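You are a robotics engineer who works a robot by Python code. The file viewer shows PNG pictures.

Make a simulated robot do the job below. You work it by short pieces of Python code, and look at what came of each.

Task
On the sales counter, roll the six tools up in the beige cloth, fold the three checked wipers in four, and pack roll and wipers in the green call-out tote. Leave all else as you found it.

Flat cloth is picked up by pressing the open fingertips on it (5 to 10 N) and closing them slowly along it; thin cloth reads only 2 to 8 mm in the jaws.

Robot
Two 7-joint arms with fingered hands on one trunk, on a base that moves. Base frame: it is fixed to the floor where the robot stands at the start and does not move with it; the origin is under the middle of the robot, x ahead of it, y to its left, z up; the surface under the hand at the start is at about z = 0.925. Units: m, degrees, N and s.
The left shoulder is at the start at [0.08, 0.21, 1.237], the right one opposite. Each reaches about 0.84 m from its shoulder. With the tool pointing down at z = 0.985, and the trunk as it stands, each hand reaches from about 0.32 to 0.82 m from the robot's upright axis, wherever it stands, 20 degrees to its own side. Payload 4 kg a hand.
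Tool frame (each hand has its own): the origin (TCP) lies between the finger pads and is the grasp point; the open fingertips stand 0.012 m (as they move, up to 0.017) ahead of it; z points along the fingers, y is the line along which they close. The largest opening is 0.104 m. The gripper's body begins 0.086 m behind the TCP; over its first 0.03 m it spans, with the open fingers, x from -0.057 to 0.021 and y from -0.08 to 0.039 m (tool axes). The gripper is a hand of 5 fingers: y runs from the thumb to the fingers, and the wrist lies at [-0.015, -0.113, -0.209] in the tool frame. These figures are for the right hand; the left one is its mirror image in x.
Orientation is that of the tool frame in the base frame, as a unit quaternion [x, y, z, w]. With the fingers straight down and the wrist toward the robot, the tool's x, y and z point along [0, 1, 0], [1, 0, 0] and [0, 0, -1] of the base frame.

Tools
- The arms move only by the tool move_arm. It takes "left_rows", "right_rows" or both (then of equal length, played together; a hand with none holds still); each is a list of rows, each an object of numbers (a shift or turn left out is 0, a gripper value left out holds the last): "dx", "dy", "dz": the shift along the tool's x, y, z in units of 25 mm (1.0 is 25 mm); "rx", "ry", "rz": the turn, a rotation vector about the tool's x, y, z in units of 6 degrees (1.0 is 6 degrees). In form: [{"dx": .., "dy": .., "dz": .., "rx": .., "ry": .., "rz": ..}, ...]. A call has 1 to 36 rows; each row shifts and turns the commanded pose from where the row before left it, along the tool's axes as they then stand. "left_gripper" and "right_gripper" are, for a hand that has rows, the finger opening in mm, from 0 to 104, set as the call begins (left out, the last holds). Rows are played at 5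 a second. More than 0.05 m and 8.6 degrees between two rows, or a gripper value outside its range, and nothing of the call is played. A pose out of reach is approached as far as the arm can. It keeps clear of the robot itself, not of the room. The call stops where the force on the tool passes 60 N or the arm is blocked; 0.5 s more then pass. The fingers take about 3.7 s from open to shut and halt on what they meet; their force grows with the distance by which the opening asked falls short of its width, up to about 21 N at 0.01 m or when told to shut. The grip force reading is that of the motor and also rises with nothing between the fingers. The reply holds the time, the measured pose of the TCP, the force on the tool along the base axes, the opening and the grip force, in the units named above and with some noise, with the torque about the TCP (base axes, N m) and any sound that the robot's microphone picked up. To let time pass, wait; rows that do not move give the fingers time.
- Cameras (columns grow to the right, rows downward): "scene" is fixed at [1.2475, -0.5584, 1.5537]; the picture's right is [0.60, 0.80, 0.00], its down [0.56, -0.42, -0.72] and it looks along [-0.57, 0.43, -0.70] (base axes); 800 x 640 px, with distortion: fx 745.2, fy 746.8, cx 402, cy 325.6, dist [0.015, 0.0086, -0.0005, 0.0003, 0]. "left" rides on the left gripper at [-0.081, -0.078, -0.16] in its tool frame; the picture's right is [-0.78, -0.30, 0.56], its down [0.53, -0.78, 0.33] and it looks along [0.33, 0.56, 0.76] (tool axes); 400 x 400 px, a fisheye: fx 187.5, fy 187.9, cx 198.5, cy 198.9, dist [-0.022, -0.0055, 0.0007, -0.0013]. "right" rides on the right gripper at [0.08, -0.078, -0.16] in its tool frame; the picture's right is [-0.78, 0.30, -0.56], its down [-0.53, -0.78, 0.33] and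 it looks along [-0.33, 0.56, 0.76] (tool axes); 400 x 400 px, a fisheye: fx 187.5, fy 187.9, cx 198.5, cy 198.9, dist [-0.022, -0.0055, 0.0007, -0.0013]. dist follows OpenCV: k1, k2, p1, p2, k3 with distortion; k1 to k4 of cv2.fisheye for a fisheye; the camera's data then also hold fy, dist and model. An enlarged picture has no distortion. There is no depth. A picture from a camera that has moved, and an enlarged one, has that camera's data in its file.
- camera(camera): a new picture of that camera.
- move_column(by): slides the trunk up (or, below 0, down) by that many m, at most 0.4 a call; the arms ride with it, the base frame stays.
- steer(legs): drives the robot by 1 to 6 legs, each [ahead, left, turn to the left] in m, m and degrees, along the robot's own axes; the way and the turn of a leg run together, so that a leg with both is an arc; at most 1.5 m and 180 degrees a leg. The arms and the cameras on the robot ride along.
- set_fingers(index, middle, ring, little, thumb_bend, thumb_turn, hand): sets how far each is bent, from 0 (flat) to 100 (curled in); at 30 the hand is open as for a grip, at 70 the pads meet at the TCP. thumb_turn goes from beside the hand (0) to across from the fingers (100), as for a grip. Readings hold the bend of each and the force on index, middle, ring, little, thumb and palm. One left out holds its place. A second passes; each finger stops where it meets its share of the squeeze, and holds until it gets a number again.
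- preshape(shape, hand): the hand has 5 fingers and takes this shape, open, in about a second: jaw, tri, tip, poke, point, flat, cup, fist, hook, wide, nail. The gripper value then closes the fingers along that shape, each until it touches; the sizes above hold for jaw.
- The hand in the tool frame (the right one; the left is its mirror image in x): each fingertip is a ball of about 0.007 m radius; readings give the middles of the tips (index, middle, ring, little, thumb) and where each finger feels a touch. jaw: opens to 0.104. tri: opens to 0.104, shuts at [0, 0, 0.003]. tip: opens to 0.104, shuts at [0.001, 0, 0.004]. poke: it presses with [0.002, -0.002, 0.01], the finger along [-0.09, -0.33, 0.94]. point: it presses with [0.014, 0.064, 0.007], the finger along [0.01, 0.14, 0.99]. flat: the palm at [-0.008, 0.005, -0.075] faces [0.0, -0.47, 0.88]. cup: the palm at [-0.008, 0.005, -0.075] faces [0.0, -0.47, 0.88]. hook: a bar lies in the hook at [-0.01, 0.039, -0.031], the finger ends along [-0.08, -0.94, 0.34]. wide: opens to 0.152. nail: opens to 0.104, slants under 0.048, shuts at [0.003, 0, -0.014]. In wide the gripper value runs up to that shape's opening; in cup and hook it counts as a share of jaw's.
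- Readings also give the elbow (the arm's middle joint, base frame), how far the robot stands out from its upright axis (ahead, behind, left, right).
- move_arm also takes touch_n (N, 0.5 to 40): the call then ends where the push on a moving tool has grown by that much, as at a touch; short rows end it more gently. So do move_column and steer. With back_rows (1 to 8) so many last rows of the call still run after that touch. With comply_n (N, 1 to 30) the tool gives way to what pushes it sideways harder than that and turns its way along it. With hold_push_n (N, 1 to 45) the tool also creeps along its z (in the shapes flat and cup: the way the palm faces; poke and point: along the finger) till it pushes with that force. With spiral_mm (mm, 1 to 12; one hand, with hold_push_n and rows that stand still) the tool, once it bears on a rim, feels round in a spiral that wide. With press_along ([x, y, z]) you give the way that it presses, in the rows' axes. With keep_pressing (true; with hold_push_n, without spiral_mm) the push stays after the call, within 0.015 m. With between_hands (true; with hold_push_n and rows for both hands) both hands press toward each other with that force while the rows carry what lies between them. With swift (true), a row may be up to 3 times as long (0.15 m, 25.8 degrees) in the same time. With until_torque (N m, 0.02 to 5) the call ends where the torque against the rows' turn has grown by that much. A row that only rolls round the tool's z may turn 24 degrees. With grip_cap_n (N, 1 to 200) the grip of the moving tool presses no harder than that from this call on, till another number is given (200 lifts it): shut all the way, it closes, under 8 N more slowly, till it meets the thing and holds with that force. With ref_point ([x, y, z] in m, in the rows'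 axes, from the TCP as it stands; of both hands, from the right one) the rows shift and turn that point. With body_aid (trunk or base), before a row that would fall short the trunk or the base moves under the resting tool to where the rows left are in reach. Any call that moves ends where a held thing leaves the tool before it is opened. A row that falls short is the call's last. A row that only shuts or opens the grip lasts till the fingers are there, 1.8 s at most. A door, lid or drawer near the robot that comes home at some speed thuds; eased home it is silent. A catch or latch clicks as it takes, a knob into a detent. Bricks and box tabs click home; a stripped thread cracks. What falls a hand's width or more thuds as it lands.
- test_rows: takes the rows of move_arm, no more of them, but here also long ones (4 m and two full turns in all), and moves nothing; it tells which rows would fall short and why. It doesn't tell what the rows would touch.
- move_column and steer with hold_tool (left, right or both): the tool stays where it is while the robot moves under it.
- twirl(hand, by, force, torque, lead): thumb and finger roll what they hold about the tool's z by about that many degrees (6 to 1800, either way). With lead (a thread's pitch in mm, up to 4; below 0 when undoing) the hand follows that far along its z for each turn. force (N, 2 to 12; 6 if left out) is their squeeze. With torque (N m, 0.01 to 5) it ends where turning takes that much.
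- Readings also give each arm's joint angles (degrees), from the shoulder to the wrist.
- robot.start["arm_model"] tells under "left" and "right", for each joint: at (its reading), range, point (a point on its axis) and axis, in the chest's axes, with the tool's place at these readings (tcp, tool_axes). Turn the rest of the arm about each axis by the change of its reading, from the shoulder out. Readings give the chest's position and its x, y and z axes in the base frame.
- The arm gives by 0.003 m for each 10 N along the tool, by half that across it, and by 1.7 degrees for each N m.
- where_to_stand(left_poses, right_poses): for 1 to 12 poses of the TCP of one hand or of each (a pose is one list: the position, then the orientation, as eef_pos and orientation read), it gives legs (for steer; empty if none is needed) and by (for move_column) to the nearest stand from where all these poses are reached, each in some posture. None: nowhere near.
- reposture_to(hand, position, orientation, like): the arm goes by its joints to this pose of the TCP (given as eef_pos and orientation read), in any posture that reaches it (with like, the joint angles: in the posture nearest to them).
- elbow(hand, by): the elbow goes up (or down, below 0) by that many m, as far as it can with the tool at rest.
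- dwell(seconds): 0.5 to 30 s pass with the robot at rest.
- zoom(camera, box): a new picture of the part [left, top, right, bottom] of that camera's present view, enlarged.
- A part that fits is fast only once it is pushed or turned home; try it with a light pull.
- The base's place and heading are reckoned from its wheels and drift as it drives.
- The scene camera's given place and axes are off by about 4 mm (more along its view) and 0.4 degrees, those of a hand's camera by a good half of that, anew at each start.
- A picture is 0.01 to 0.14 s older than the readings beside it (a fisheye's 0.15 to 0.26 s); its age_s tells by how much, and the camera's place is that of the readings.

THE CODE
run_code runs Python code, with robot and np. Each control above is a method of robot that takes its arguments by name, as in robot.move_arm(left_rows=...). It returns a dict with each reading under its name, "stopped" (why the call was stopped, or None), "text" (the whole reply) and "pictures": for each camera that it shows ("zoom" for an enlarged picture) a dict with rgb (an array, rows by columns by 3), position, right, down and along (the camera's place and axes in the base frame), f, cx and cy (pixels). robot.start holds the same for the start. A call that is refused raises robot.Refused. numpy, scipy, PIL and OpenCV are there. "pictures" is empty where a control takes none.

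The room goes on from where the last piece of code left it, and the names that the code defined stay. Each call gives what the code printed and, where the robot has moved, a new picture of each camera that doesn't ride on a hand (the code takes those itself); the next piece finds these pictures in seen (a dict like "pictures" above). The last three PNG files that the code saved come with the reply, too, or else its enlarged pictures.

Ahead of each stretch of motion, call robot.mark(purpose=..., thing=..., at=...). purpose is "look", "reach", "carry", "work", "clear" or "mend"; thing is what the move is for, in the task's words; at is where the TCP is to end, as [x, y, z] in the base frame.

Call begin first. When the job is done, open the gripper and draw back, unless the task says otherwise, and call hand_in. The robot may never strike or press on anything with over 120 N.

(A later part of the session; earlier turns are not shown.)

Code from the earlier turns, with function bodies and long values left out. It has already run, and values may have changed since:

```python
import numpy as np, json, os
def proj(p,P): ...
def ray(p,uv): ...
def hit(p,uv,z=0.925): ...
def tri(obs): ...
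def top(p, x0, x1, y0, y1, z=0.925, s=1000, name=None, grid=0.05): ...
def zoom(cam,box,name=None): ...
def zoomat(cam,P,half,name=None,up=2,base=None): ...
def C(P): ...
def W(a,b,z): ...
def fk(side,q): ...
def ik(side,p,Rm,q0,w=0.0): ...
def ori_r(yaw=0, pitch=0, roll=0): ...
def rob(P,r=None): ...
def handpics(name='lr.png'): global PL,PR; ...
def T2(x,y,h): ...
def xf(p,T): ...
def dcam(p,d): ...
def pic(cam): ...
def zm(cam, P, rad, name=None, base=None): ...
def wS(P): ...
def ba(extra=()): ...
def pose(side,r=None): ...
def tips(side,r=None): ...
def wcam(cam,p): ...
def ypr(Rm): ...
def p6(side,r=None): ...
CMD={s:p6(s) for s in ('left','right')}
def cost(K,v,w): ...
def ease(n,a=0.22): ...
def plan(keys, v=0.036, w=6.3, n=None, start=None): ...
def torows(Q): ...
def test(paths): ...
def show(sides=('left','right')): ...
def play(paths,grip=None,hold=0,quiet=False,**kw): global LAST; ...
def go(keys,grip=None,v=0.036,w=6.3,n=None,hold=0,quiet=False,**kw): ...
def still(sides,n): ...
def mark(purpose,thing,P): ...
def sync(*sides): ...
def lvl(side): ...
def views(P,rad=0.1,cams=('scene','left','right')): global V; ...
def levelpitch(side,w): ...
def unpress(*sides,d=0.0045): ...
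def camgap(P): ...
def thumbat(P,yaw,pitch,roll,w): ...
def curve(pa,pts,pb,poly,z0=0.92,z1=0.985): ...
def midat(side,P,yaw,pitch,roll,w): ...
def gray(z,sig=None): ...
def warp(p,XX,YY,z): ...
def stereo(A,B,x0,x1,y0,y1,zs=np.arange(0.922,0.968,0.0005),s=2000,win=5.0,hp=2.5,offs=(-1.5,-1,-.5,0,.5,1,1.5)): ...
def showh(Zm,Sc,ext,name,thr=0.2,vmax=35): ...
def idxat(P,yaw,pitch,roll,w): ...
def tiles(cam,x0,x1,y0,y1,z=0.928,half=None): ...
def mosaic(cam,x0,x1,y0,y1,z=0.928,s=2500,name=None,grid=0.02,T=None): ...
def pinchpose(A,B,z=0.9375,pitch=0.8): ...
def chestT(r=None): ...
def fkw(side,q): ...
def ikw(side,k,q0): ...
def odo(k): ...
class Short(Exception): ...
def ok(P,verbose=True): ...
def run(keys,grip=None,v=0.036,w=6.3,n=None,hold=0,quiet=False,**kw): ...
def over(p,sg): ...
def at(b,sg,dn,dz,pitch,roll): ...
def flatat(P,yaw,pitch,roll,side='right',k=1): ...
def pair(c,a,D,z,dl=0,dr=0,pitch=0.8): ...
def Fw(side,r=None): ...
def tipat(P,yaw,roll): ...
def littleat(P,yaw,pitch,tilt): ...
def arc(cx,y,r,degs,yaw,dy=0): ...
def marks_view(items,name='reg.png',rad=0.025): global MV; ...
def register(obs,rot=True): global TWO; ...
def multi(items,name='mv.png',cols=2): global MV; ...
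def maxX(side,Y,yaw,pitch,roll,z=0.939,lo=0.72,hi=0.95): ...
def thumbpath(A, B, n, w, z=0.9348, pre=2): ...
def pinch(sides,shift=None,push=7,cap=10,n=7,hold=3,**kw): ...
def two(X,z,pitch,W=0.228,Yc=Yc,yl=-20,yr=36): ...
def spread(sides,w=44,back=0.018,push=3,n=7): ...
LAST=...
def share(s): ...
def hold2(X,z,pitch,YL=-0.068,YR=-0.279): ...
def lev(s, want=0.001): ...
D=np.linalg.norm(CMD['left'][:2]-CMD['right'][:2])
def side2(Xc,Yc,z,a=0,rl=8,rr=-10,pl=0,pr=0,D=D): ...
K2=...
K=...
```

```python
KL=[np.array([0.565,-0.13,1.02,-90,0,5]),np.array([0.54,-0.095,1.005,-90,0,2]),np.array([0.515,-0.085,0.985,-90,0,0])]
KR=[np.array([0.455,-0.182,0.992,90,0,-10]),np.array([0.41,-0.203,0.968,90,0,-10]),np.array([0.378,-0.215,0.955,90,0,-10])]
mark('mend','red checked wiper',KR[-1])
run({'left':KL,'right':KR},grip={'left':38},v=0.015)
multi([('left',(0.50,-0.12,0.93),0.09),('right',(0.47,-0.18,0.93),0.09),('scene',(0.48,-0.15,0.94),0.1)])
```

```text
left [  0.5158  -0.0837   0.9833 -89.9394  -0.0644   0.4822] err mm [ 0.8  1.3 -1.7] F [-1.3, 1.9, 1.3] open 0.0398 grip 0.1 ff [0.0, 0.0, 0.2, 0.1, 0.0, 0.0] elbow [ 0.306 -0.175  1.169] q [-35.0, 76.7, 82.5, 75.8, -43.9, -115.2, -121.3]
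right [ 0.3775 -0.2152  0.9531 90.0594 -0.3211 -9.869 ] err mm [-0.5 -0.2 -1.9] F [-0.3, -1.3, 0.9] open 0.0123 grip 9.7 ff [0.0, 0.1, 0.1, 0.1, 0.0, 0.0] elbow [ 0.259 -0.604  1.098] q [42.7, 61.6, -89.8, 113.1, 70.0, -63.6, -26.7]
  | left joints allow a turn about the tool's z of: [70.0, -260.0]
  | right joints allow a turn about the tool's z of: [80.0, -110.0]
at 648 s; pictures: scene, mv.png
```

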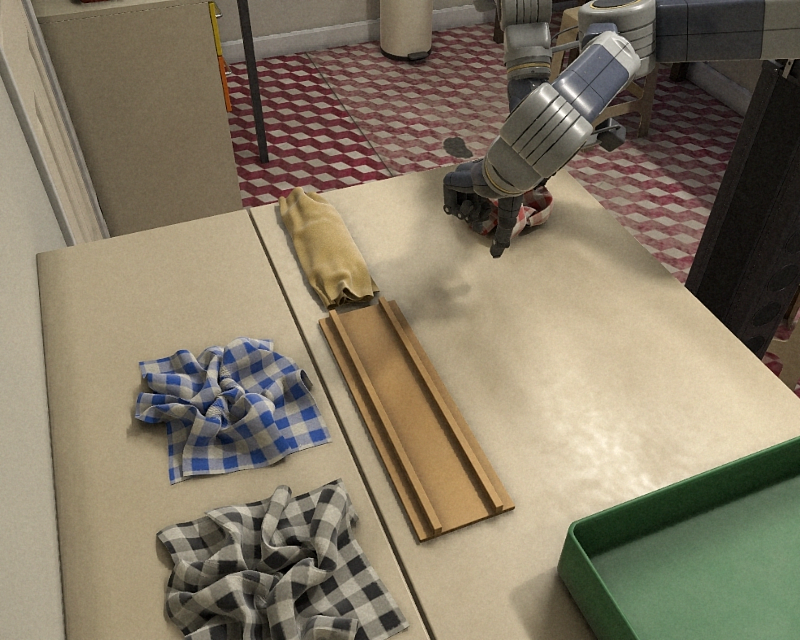

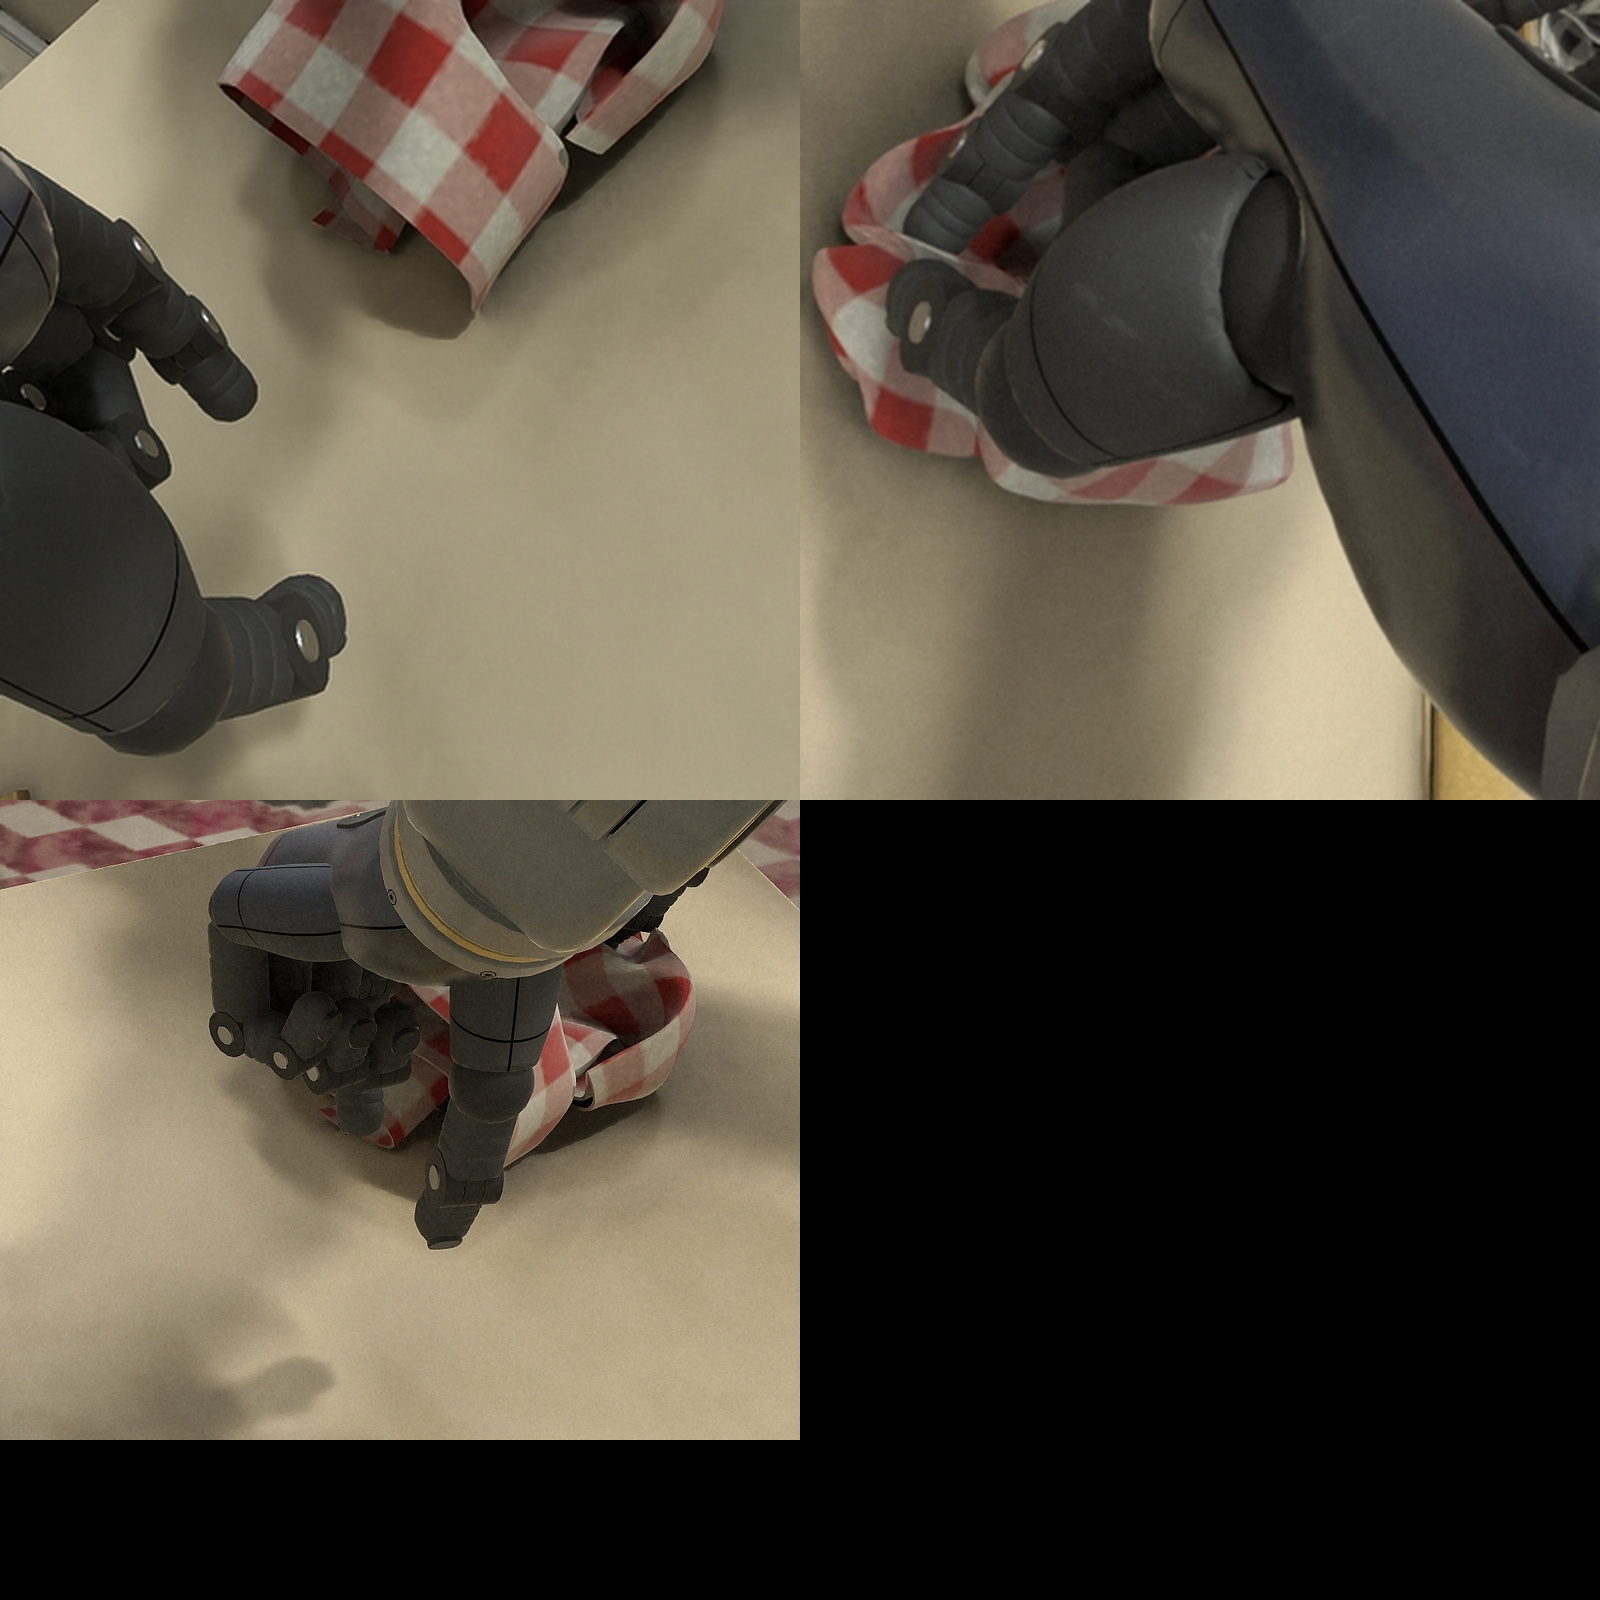

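```python
print(hit(MV[0],(476,314),0.927),hit(MV[0],(314,220),0.932))
multi([('left',(0.47,-0.16,0.94),0.06),('left',(0.43,-0.19,0.94),0.11),('right',(0.42,-0.2,0.94),0.09),('scene',(0.45,-0.16,0.94),0.06)])
```

```text
[ 0.4666 -0.1211  0.927 ] [ 0.4929 -0.1722  0.932 ]
at 648 s; pictures: mv.png
```

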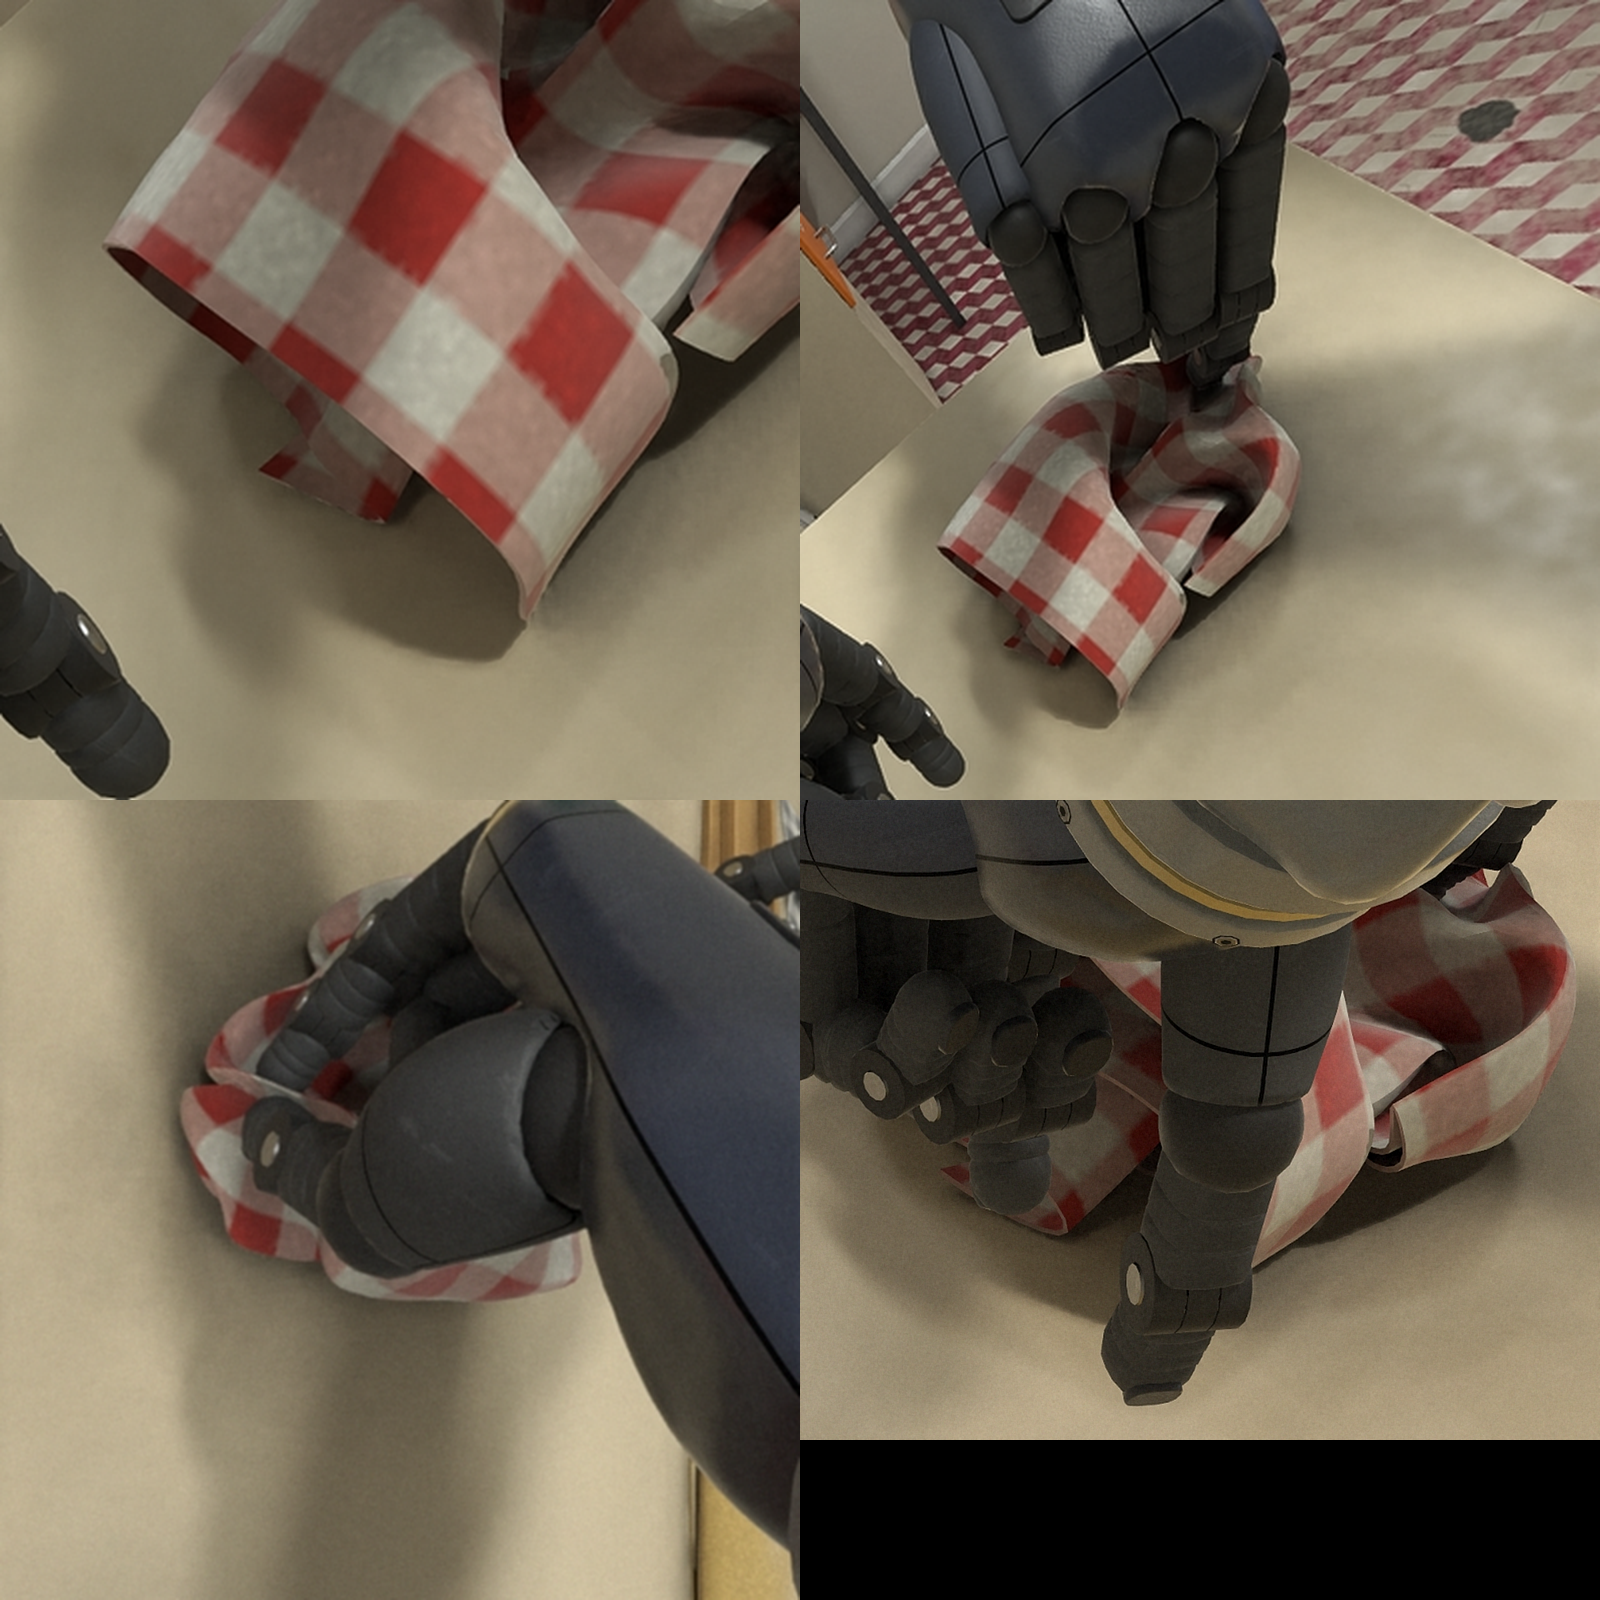

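```python
b=CMD['right'].copy()
mark('mend','red checked wiper',[0.49,-0.265,1.0])
play({'right':np.array([b,b,b,b+[0,0,0.003,0,0,0],b+[0,0,0.012,0,0,0]])},grip={'right':38},quiet=True)
run({'right':[b+[0.01,-0.008,0.05,3,0,2],[0.44,-0.255,1.015,103,3,-3],[0.50,-0.255,1.005,115,5,0]]},grip={'right':38})
multi([('left',(0.45,-0.17,0.94),0.09),('right',(0.45,-0.17,0.94),0.09),('scene',(0.45,-0.16,0.94),0.08)])
```

```text
right [  0.4996  -0.2541   1.0035 114.9987   5.0613   0.2199] err mm [-0.4  0.9 -1.5] F [-0.2, 0.2, 0.6] open 0.0374 grip 0.0 ff [0.0, 0.0, 0.0, 0.1, 0.1, 0.0] elbow [ 0.331 -0.546  1.151] q [24.4, 73.6, -71.0, 63.1, 107.9, -90.5, -77.5]
  | right joints allow a turn about the tool's z of: [240.0, -90.0]
at 652 s; pictures: scene, mv.png
```

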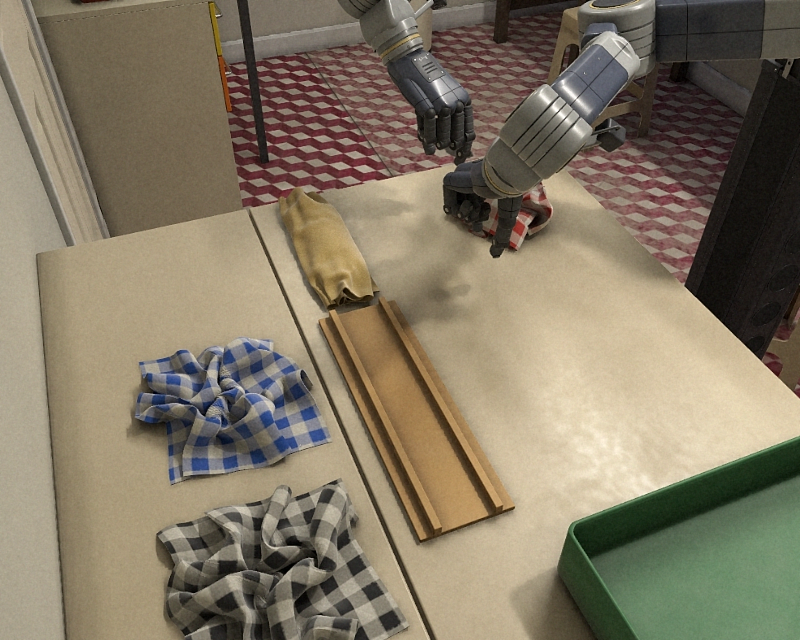

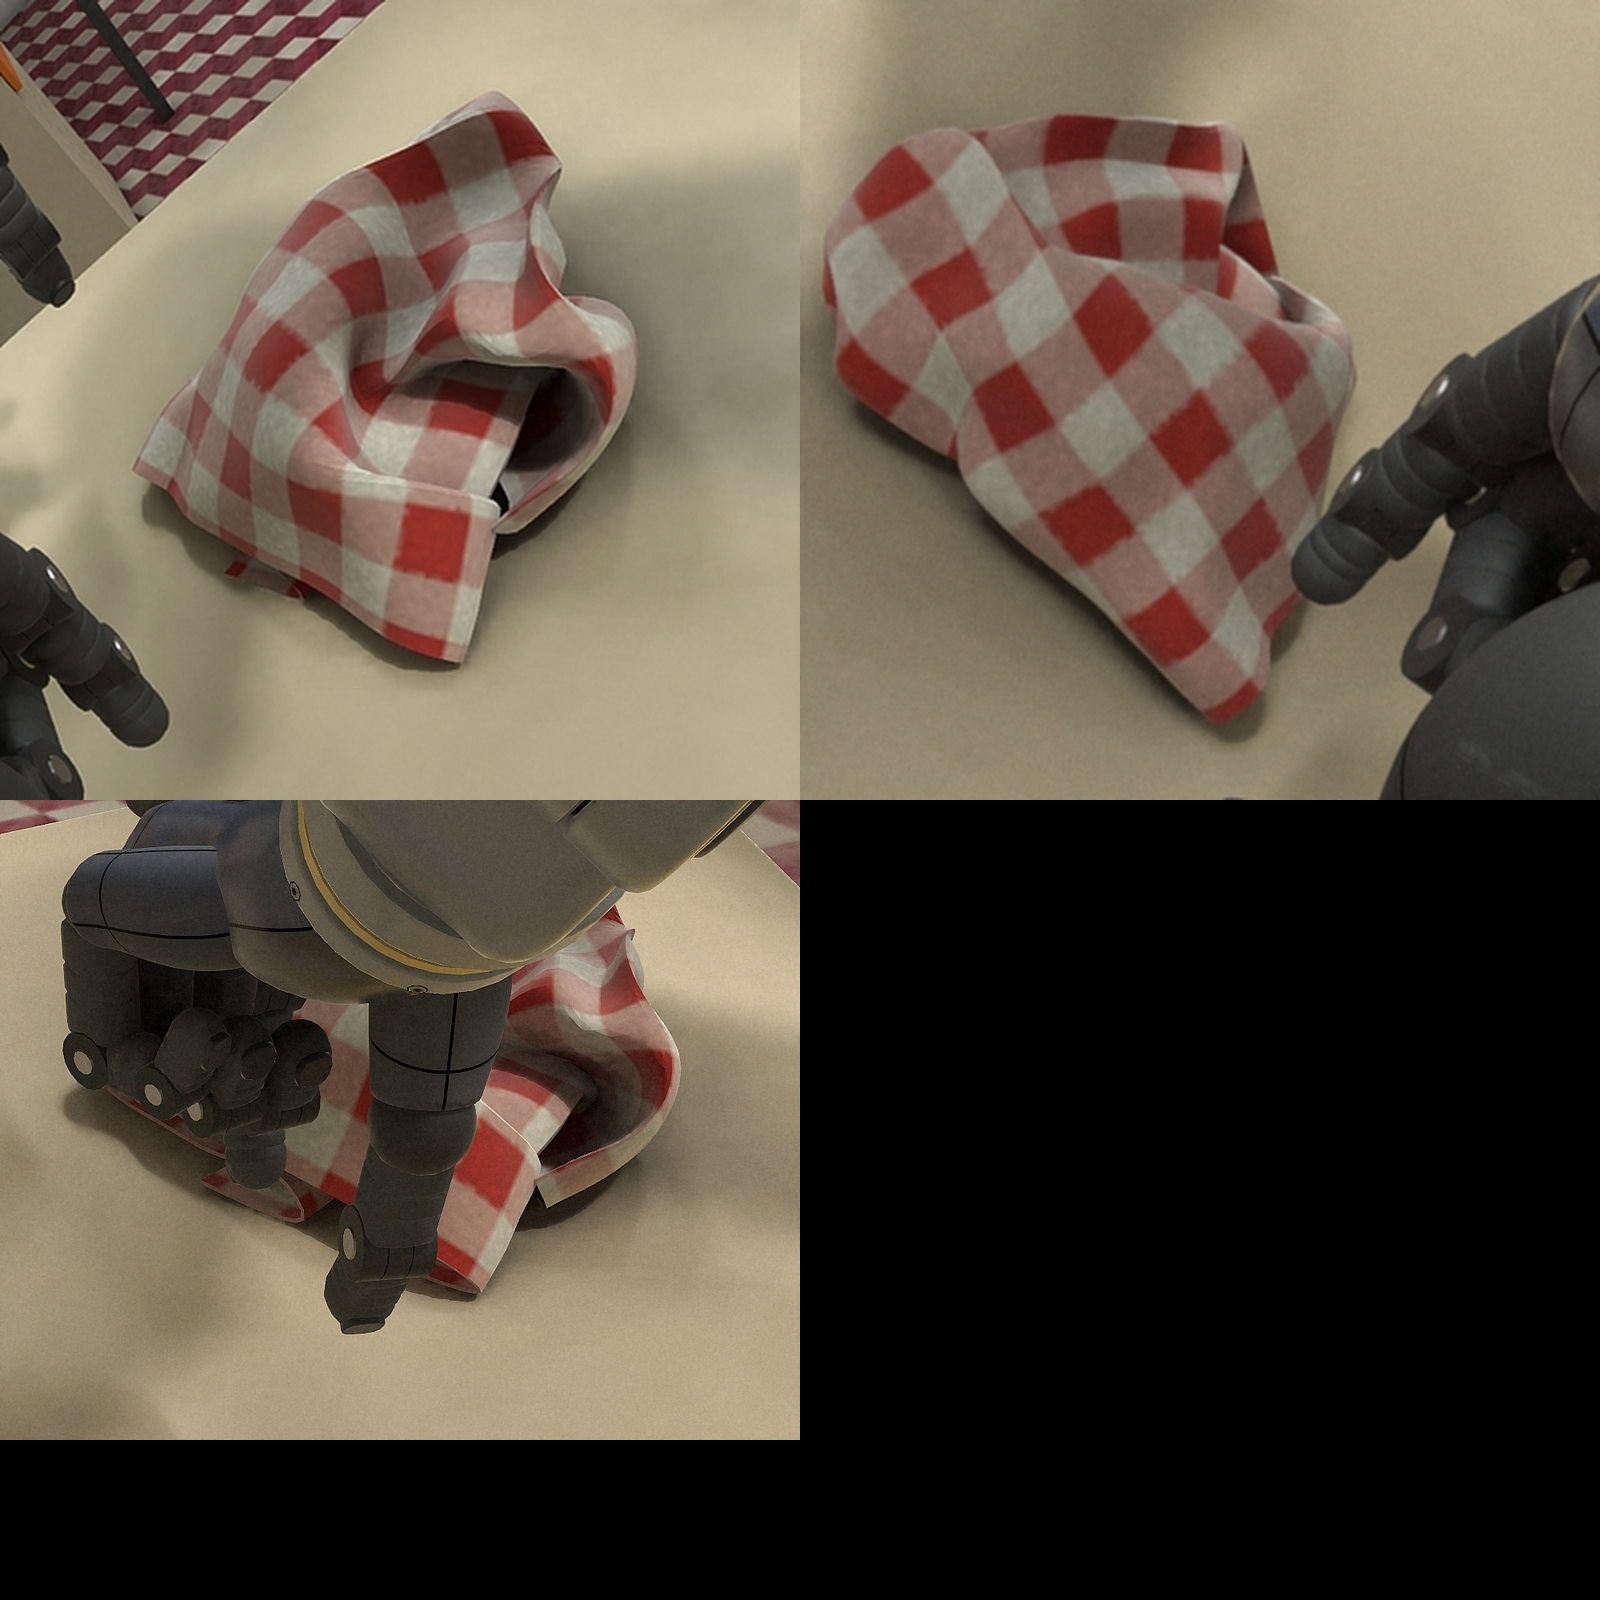

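```python
X,e=tri([(MV[0],(462,663)),(MV[2],(482,494))]); print(X,e)
print(tri([(MV[0],(226,573)),(MV[2],(203,385))]), tri([(MV[0],(135,470)),(MV[1],(415,720))]), tri([(MV[0],(497,510)),(MV[2],(540,360))]))
multi([('left',X,0.035),('scene',X,0.03)])
```

```text
[ 0.4529 -0.1069  0.9254] [0.0003751826135404211, 0.00037518261354035014]
(array([ 0.4975, -0.171 ,  0.9255]), [0.00013192205742216297, 0.00013192205742220634]) (array([ 0.5075, -0.2212,  0.9337]), [0.0008948441048533568, 0.0008948441048533941]) (array([ 0.4269, -0.1289,  0.9424]), [0.0013494730043538763, 0.0013494730043537688])
at 652 s; pictures: mv.png
```

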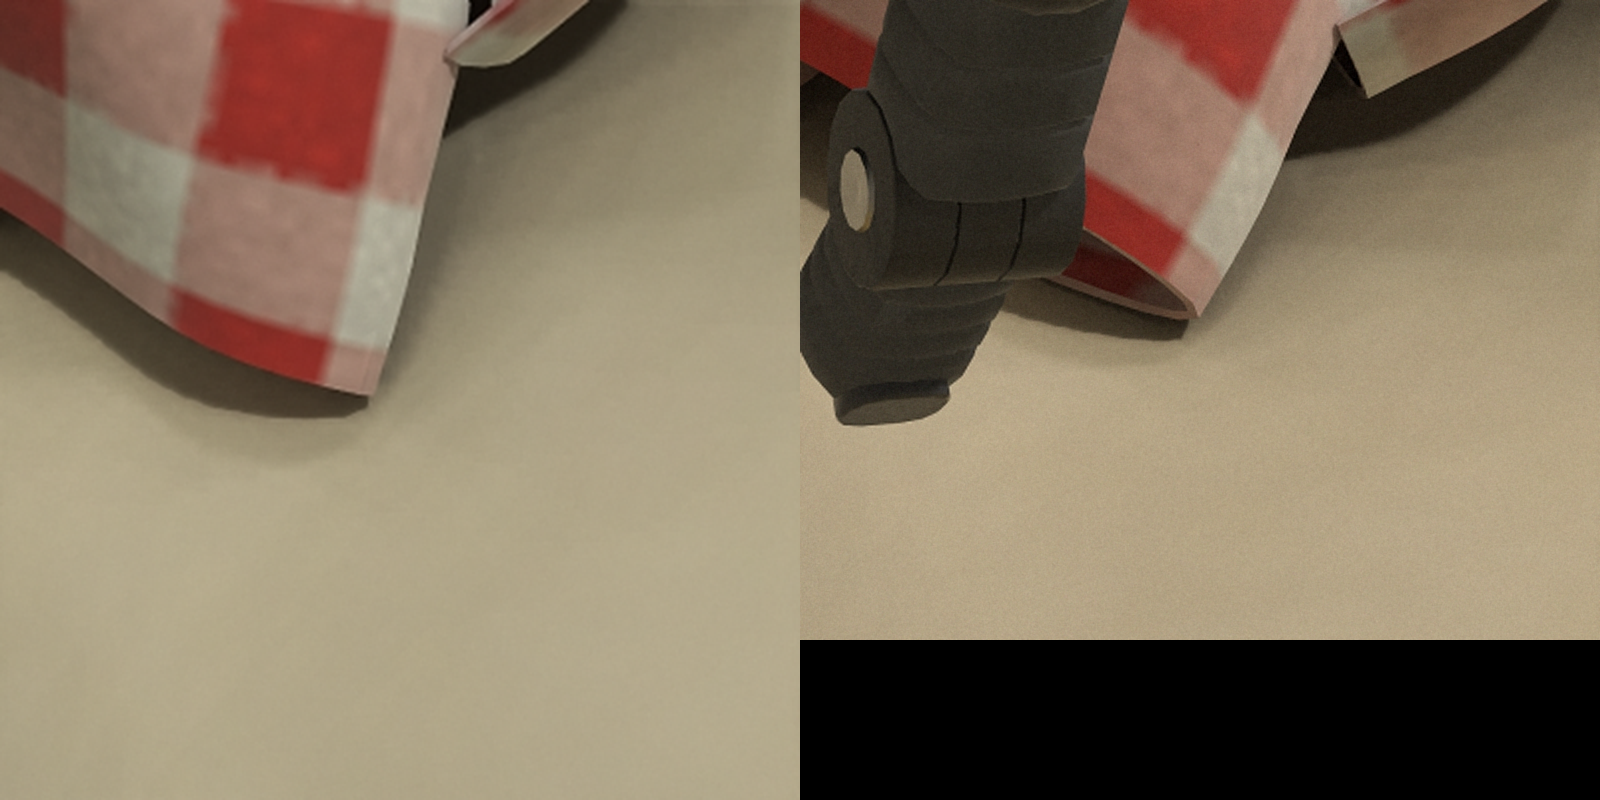

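```python
k=pinchpose((0.462,-0.153),(0.444,-0.1165),0.9425,0.0); print(k,lev('left'))
mark('mend','red checked wiper',k)
run({'left':[k+[0.008,0.008,0.03,-4,0,0],k]},grip={'left':26},v=0.016,quiet=True)
k[4]=np.clip(lev('left'),-0.7,1.5); 
play({'left':np.array([CMD['left']]+[k]*4)},hold_push_n=8); share('left')
multi([('left',(0.455,-0.14,0.93),0.055),('right',(0.455,-0.14,0.935),0.06)])
```

```text
[  0.453   -0.1348   0.9425 -63.7498   0.       0.    ] 0.43323840841650163
left [  0.4543  -0.1341   0.9388 -64.1838  -0.1465   0.1763] err mm [ 1.3  0.6 -3.7] F [-1.0, 1.6, 7.7] open 0.0211 grip 1.1 ff [0.0, 0.0, 0.0, 0.0, 0.0, 0.0] elbow [ 0.223 -0.251  1.197] q [-57.3, 80.8, 102.2, 101.3, -43.8, -93.4, -112.2]
  | left joints allow a turn about the tool's z of: [90.0, -50.0]
left load at tool y -0.0075 F [-1.8  0.7 -7.7] tip z 0.9362 0.9351 xy [ 0.4606 -0.1486] [ 0.4475 -0.1199]
at 656 s; pictures: scene, mv.png
```

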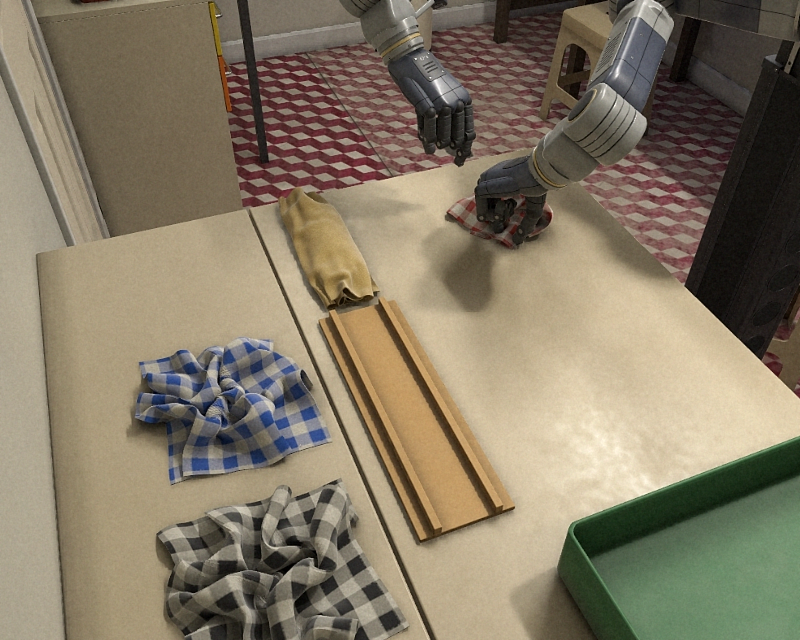

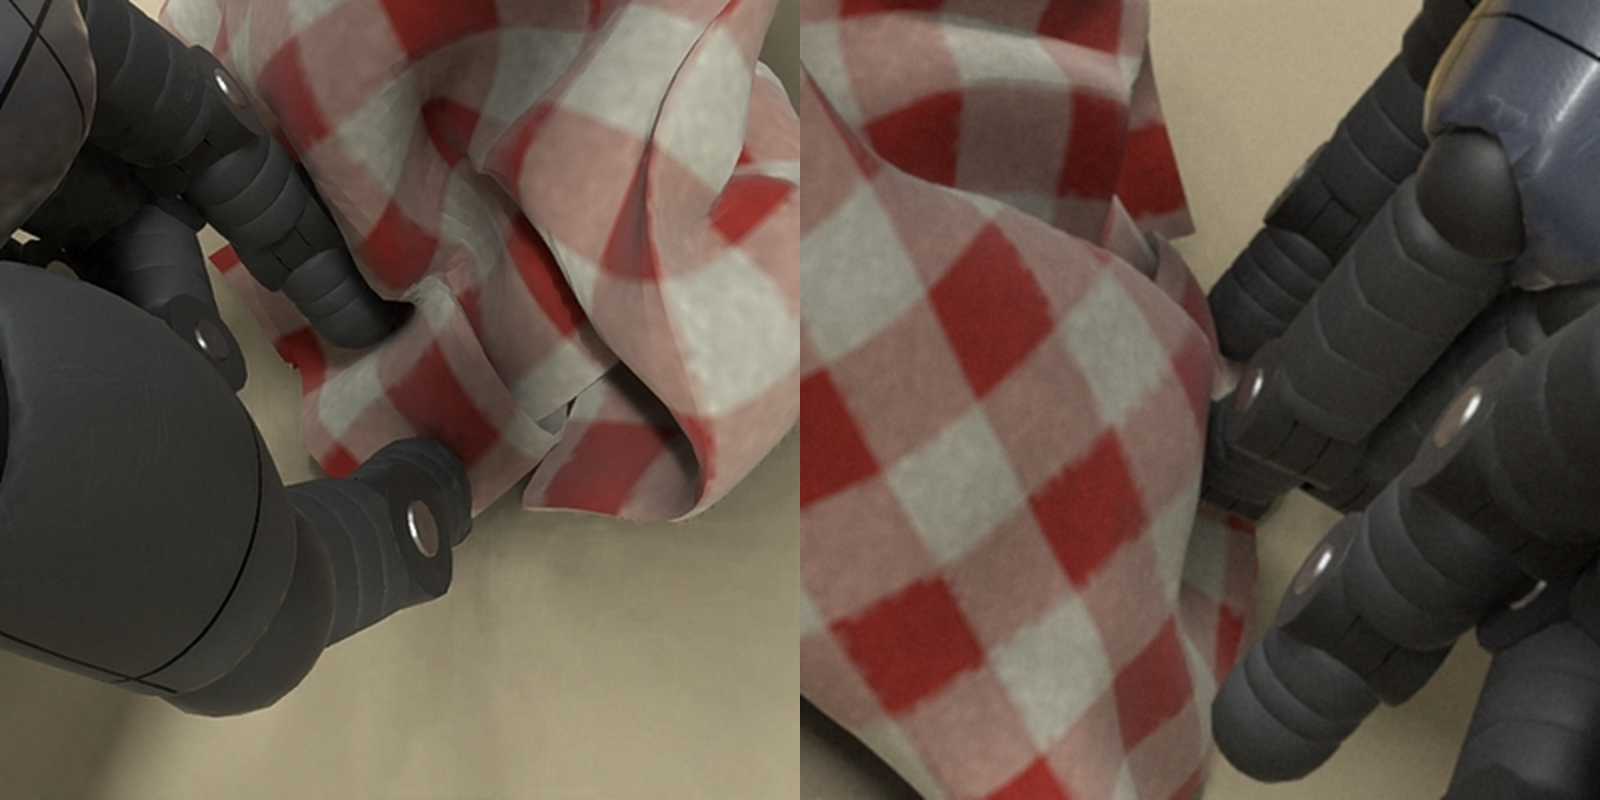

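```python
unpress('left',d=0.002); CMD['left'][3:]=[-64,0,0]
pinch(['left'],push=8,n=5,hold=3,quiet=True); print(LAST['left_opening'],LAST['left_gripper_force'],LAST['stopped'])
unpress('left',d=0.002); CMD['left'][3:]=[-64,0,0]
K=[np.array([0.46,-0.125,0.975,-64,1,0]),np.array([0.51,-0.07,1.0,-62,3,0]),np.array([0.55,-0.03,1.0,-60,4,0])]
mark('mend','red checked wiper',K[-1])
run({'left':K},v=0.016)
multi([('left',(0.50,-0.12,0.95),0.11),('right',(0.48,-0.14,0.95),0.11),('scene',(0.49,-0.12,0.95),0.11)])
```

```text
0.0145 10.1 None
left [  0.5492  -0.03     0.9996 -59.7916   3.4791   0.3609] err mm [-0.8  0.  -0.4] F [0.0, 0.6, -0.2] open 0.0099 grip 9.8 ff [0.1, 0.1, 0.0, 0.0, 0.1, 0.0] elbow [ 0.326 -0.162  1.223] q [-31.0, 86.2, 93.5, 83.0, -48.6, -100.6, -109.8]
  | left joints allow a turn about the tool's z of: [100.0, -240.0]
at 661 s; pictures: scene, mv.png
```

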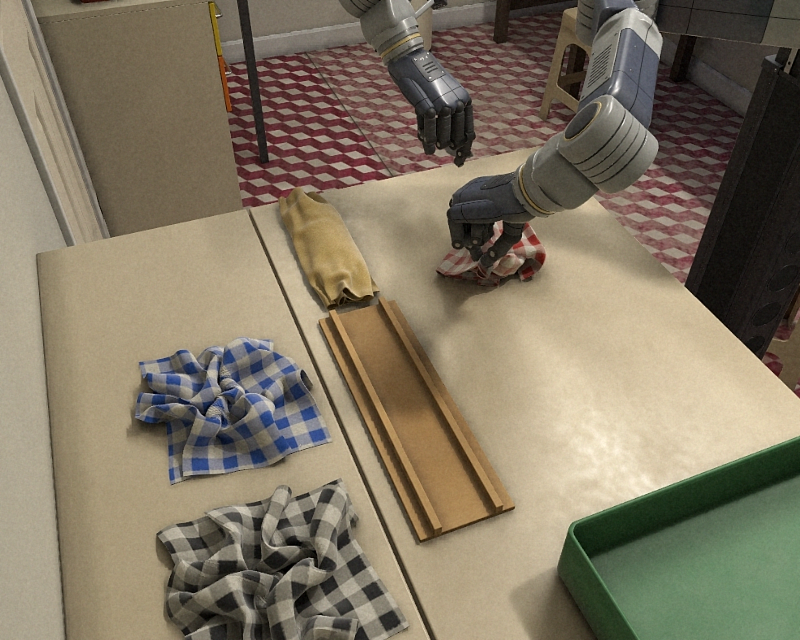

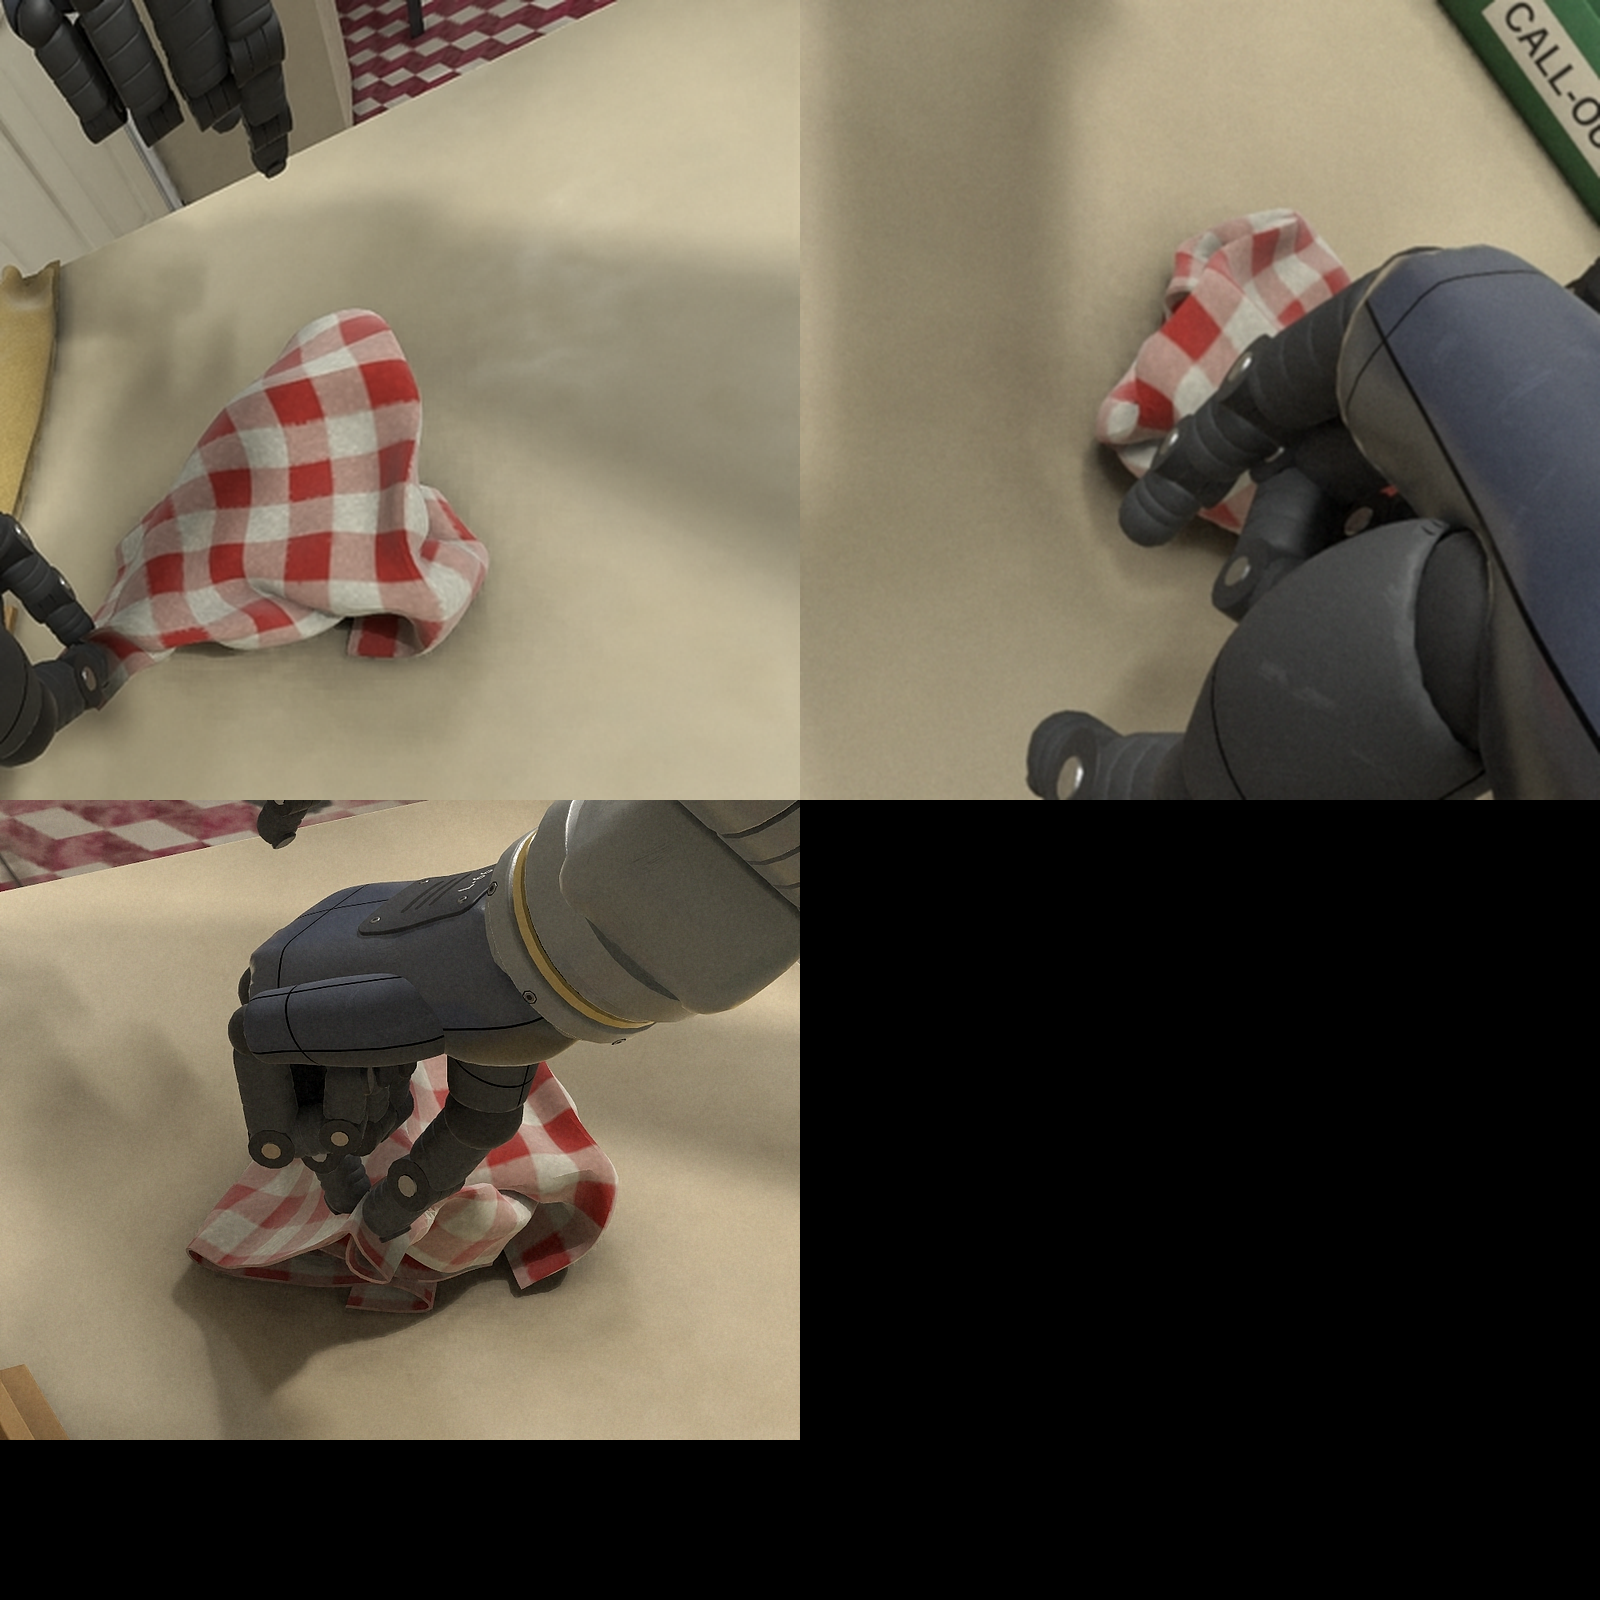

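```python
K=[np.array([0.565,-0.06,1.10,-48,10,0]),np.array([0.58,-0.085,1.26,-25,22,0])]
mark('mend','red checked wiper',K[-1])
run({'left':K},v=0.028,hold=2)
multi([('left',(0.58,-0.09,1.11),0.15),('right',(0.58,-0.09,1.06),0.15),('scene',(0.58,-0.085,1.10),0.17)])
```

```text
left [  0.5802  -0.0879   1.2593 -24.95    21.5323   0.5257] err mm [ 0.2 -2.9 -0.7] F [-1.5, 2.8, -1.2] open 0.0097 grip 9.9 ff [0.0, 0.0, 0.0, 0.1, 0.0, 0.0] elbow [ 0.262 -0.225  1.289] q [-48.4, 100.9, 62.9, 94.4, -48.2, -92.3, -61.9]
  | left joints allow a turn about the tool's z of: [50.0, -110.0]
at 664 s; pictures: scene, mv.png
```

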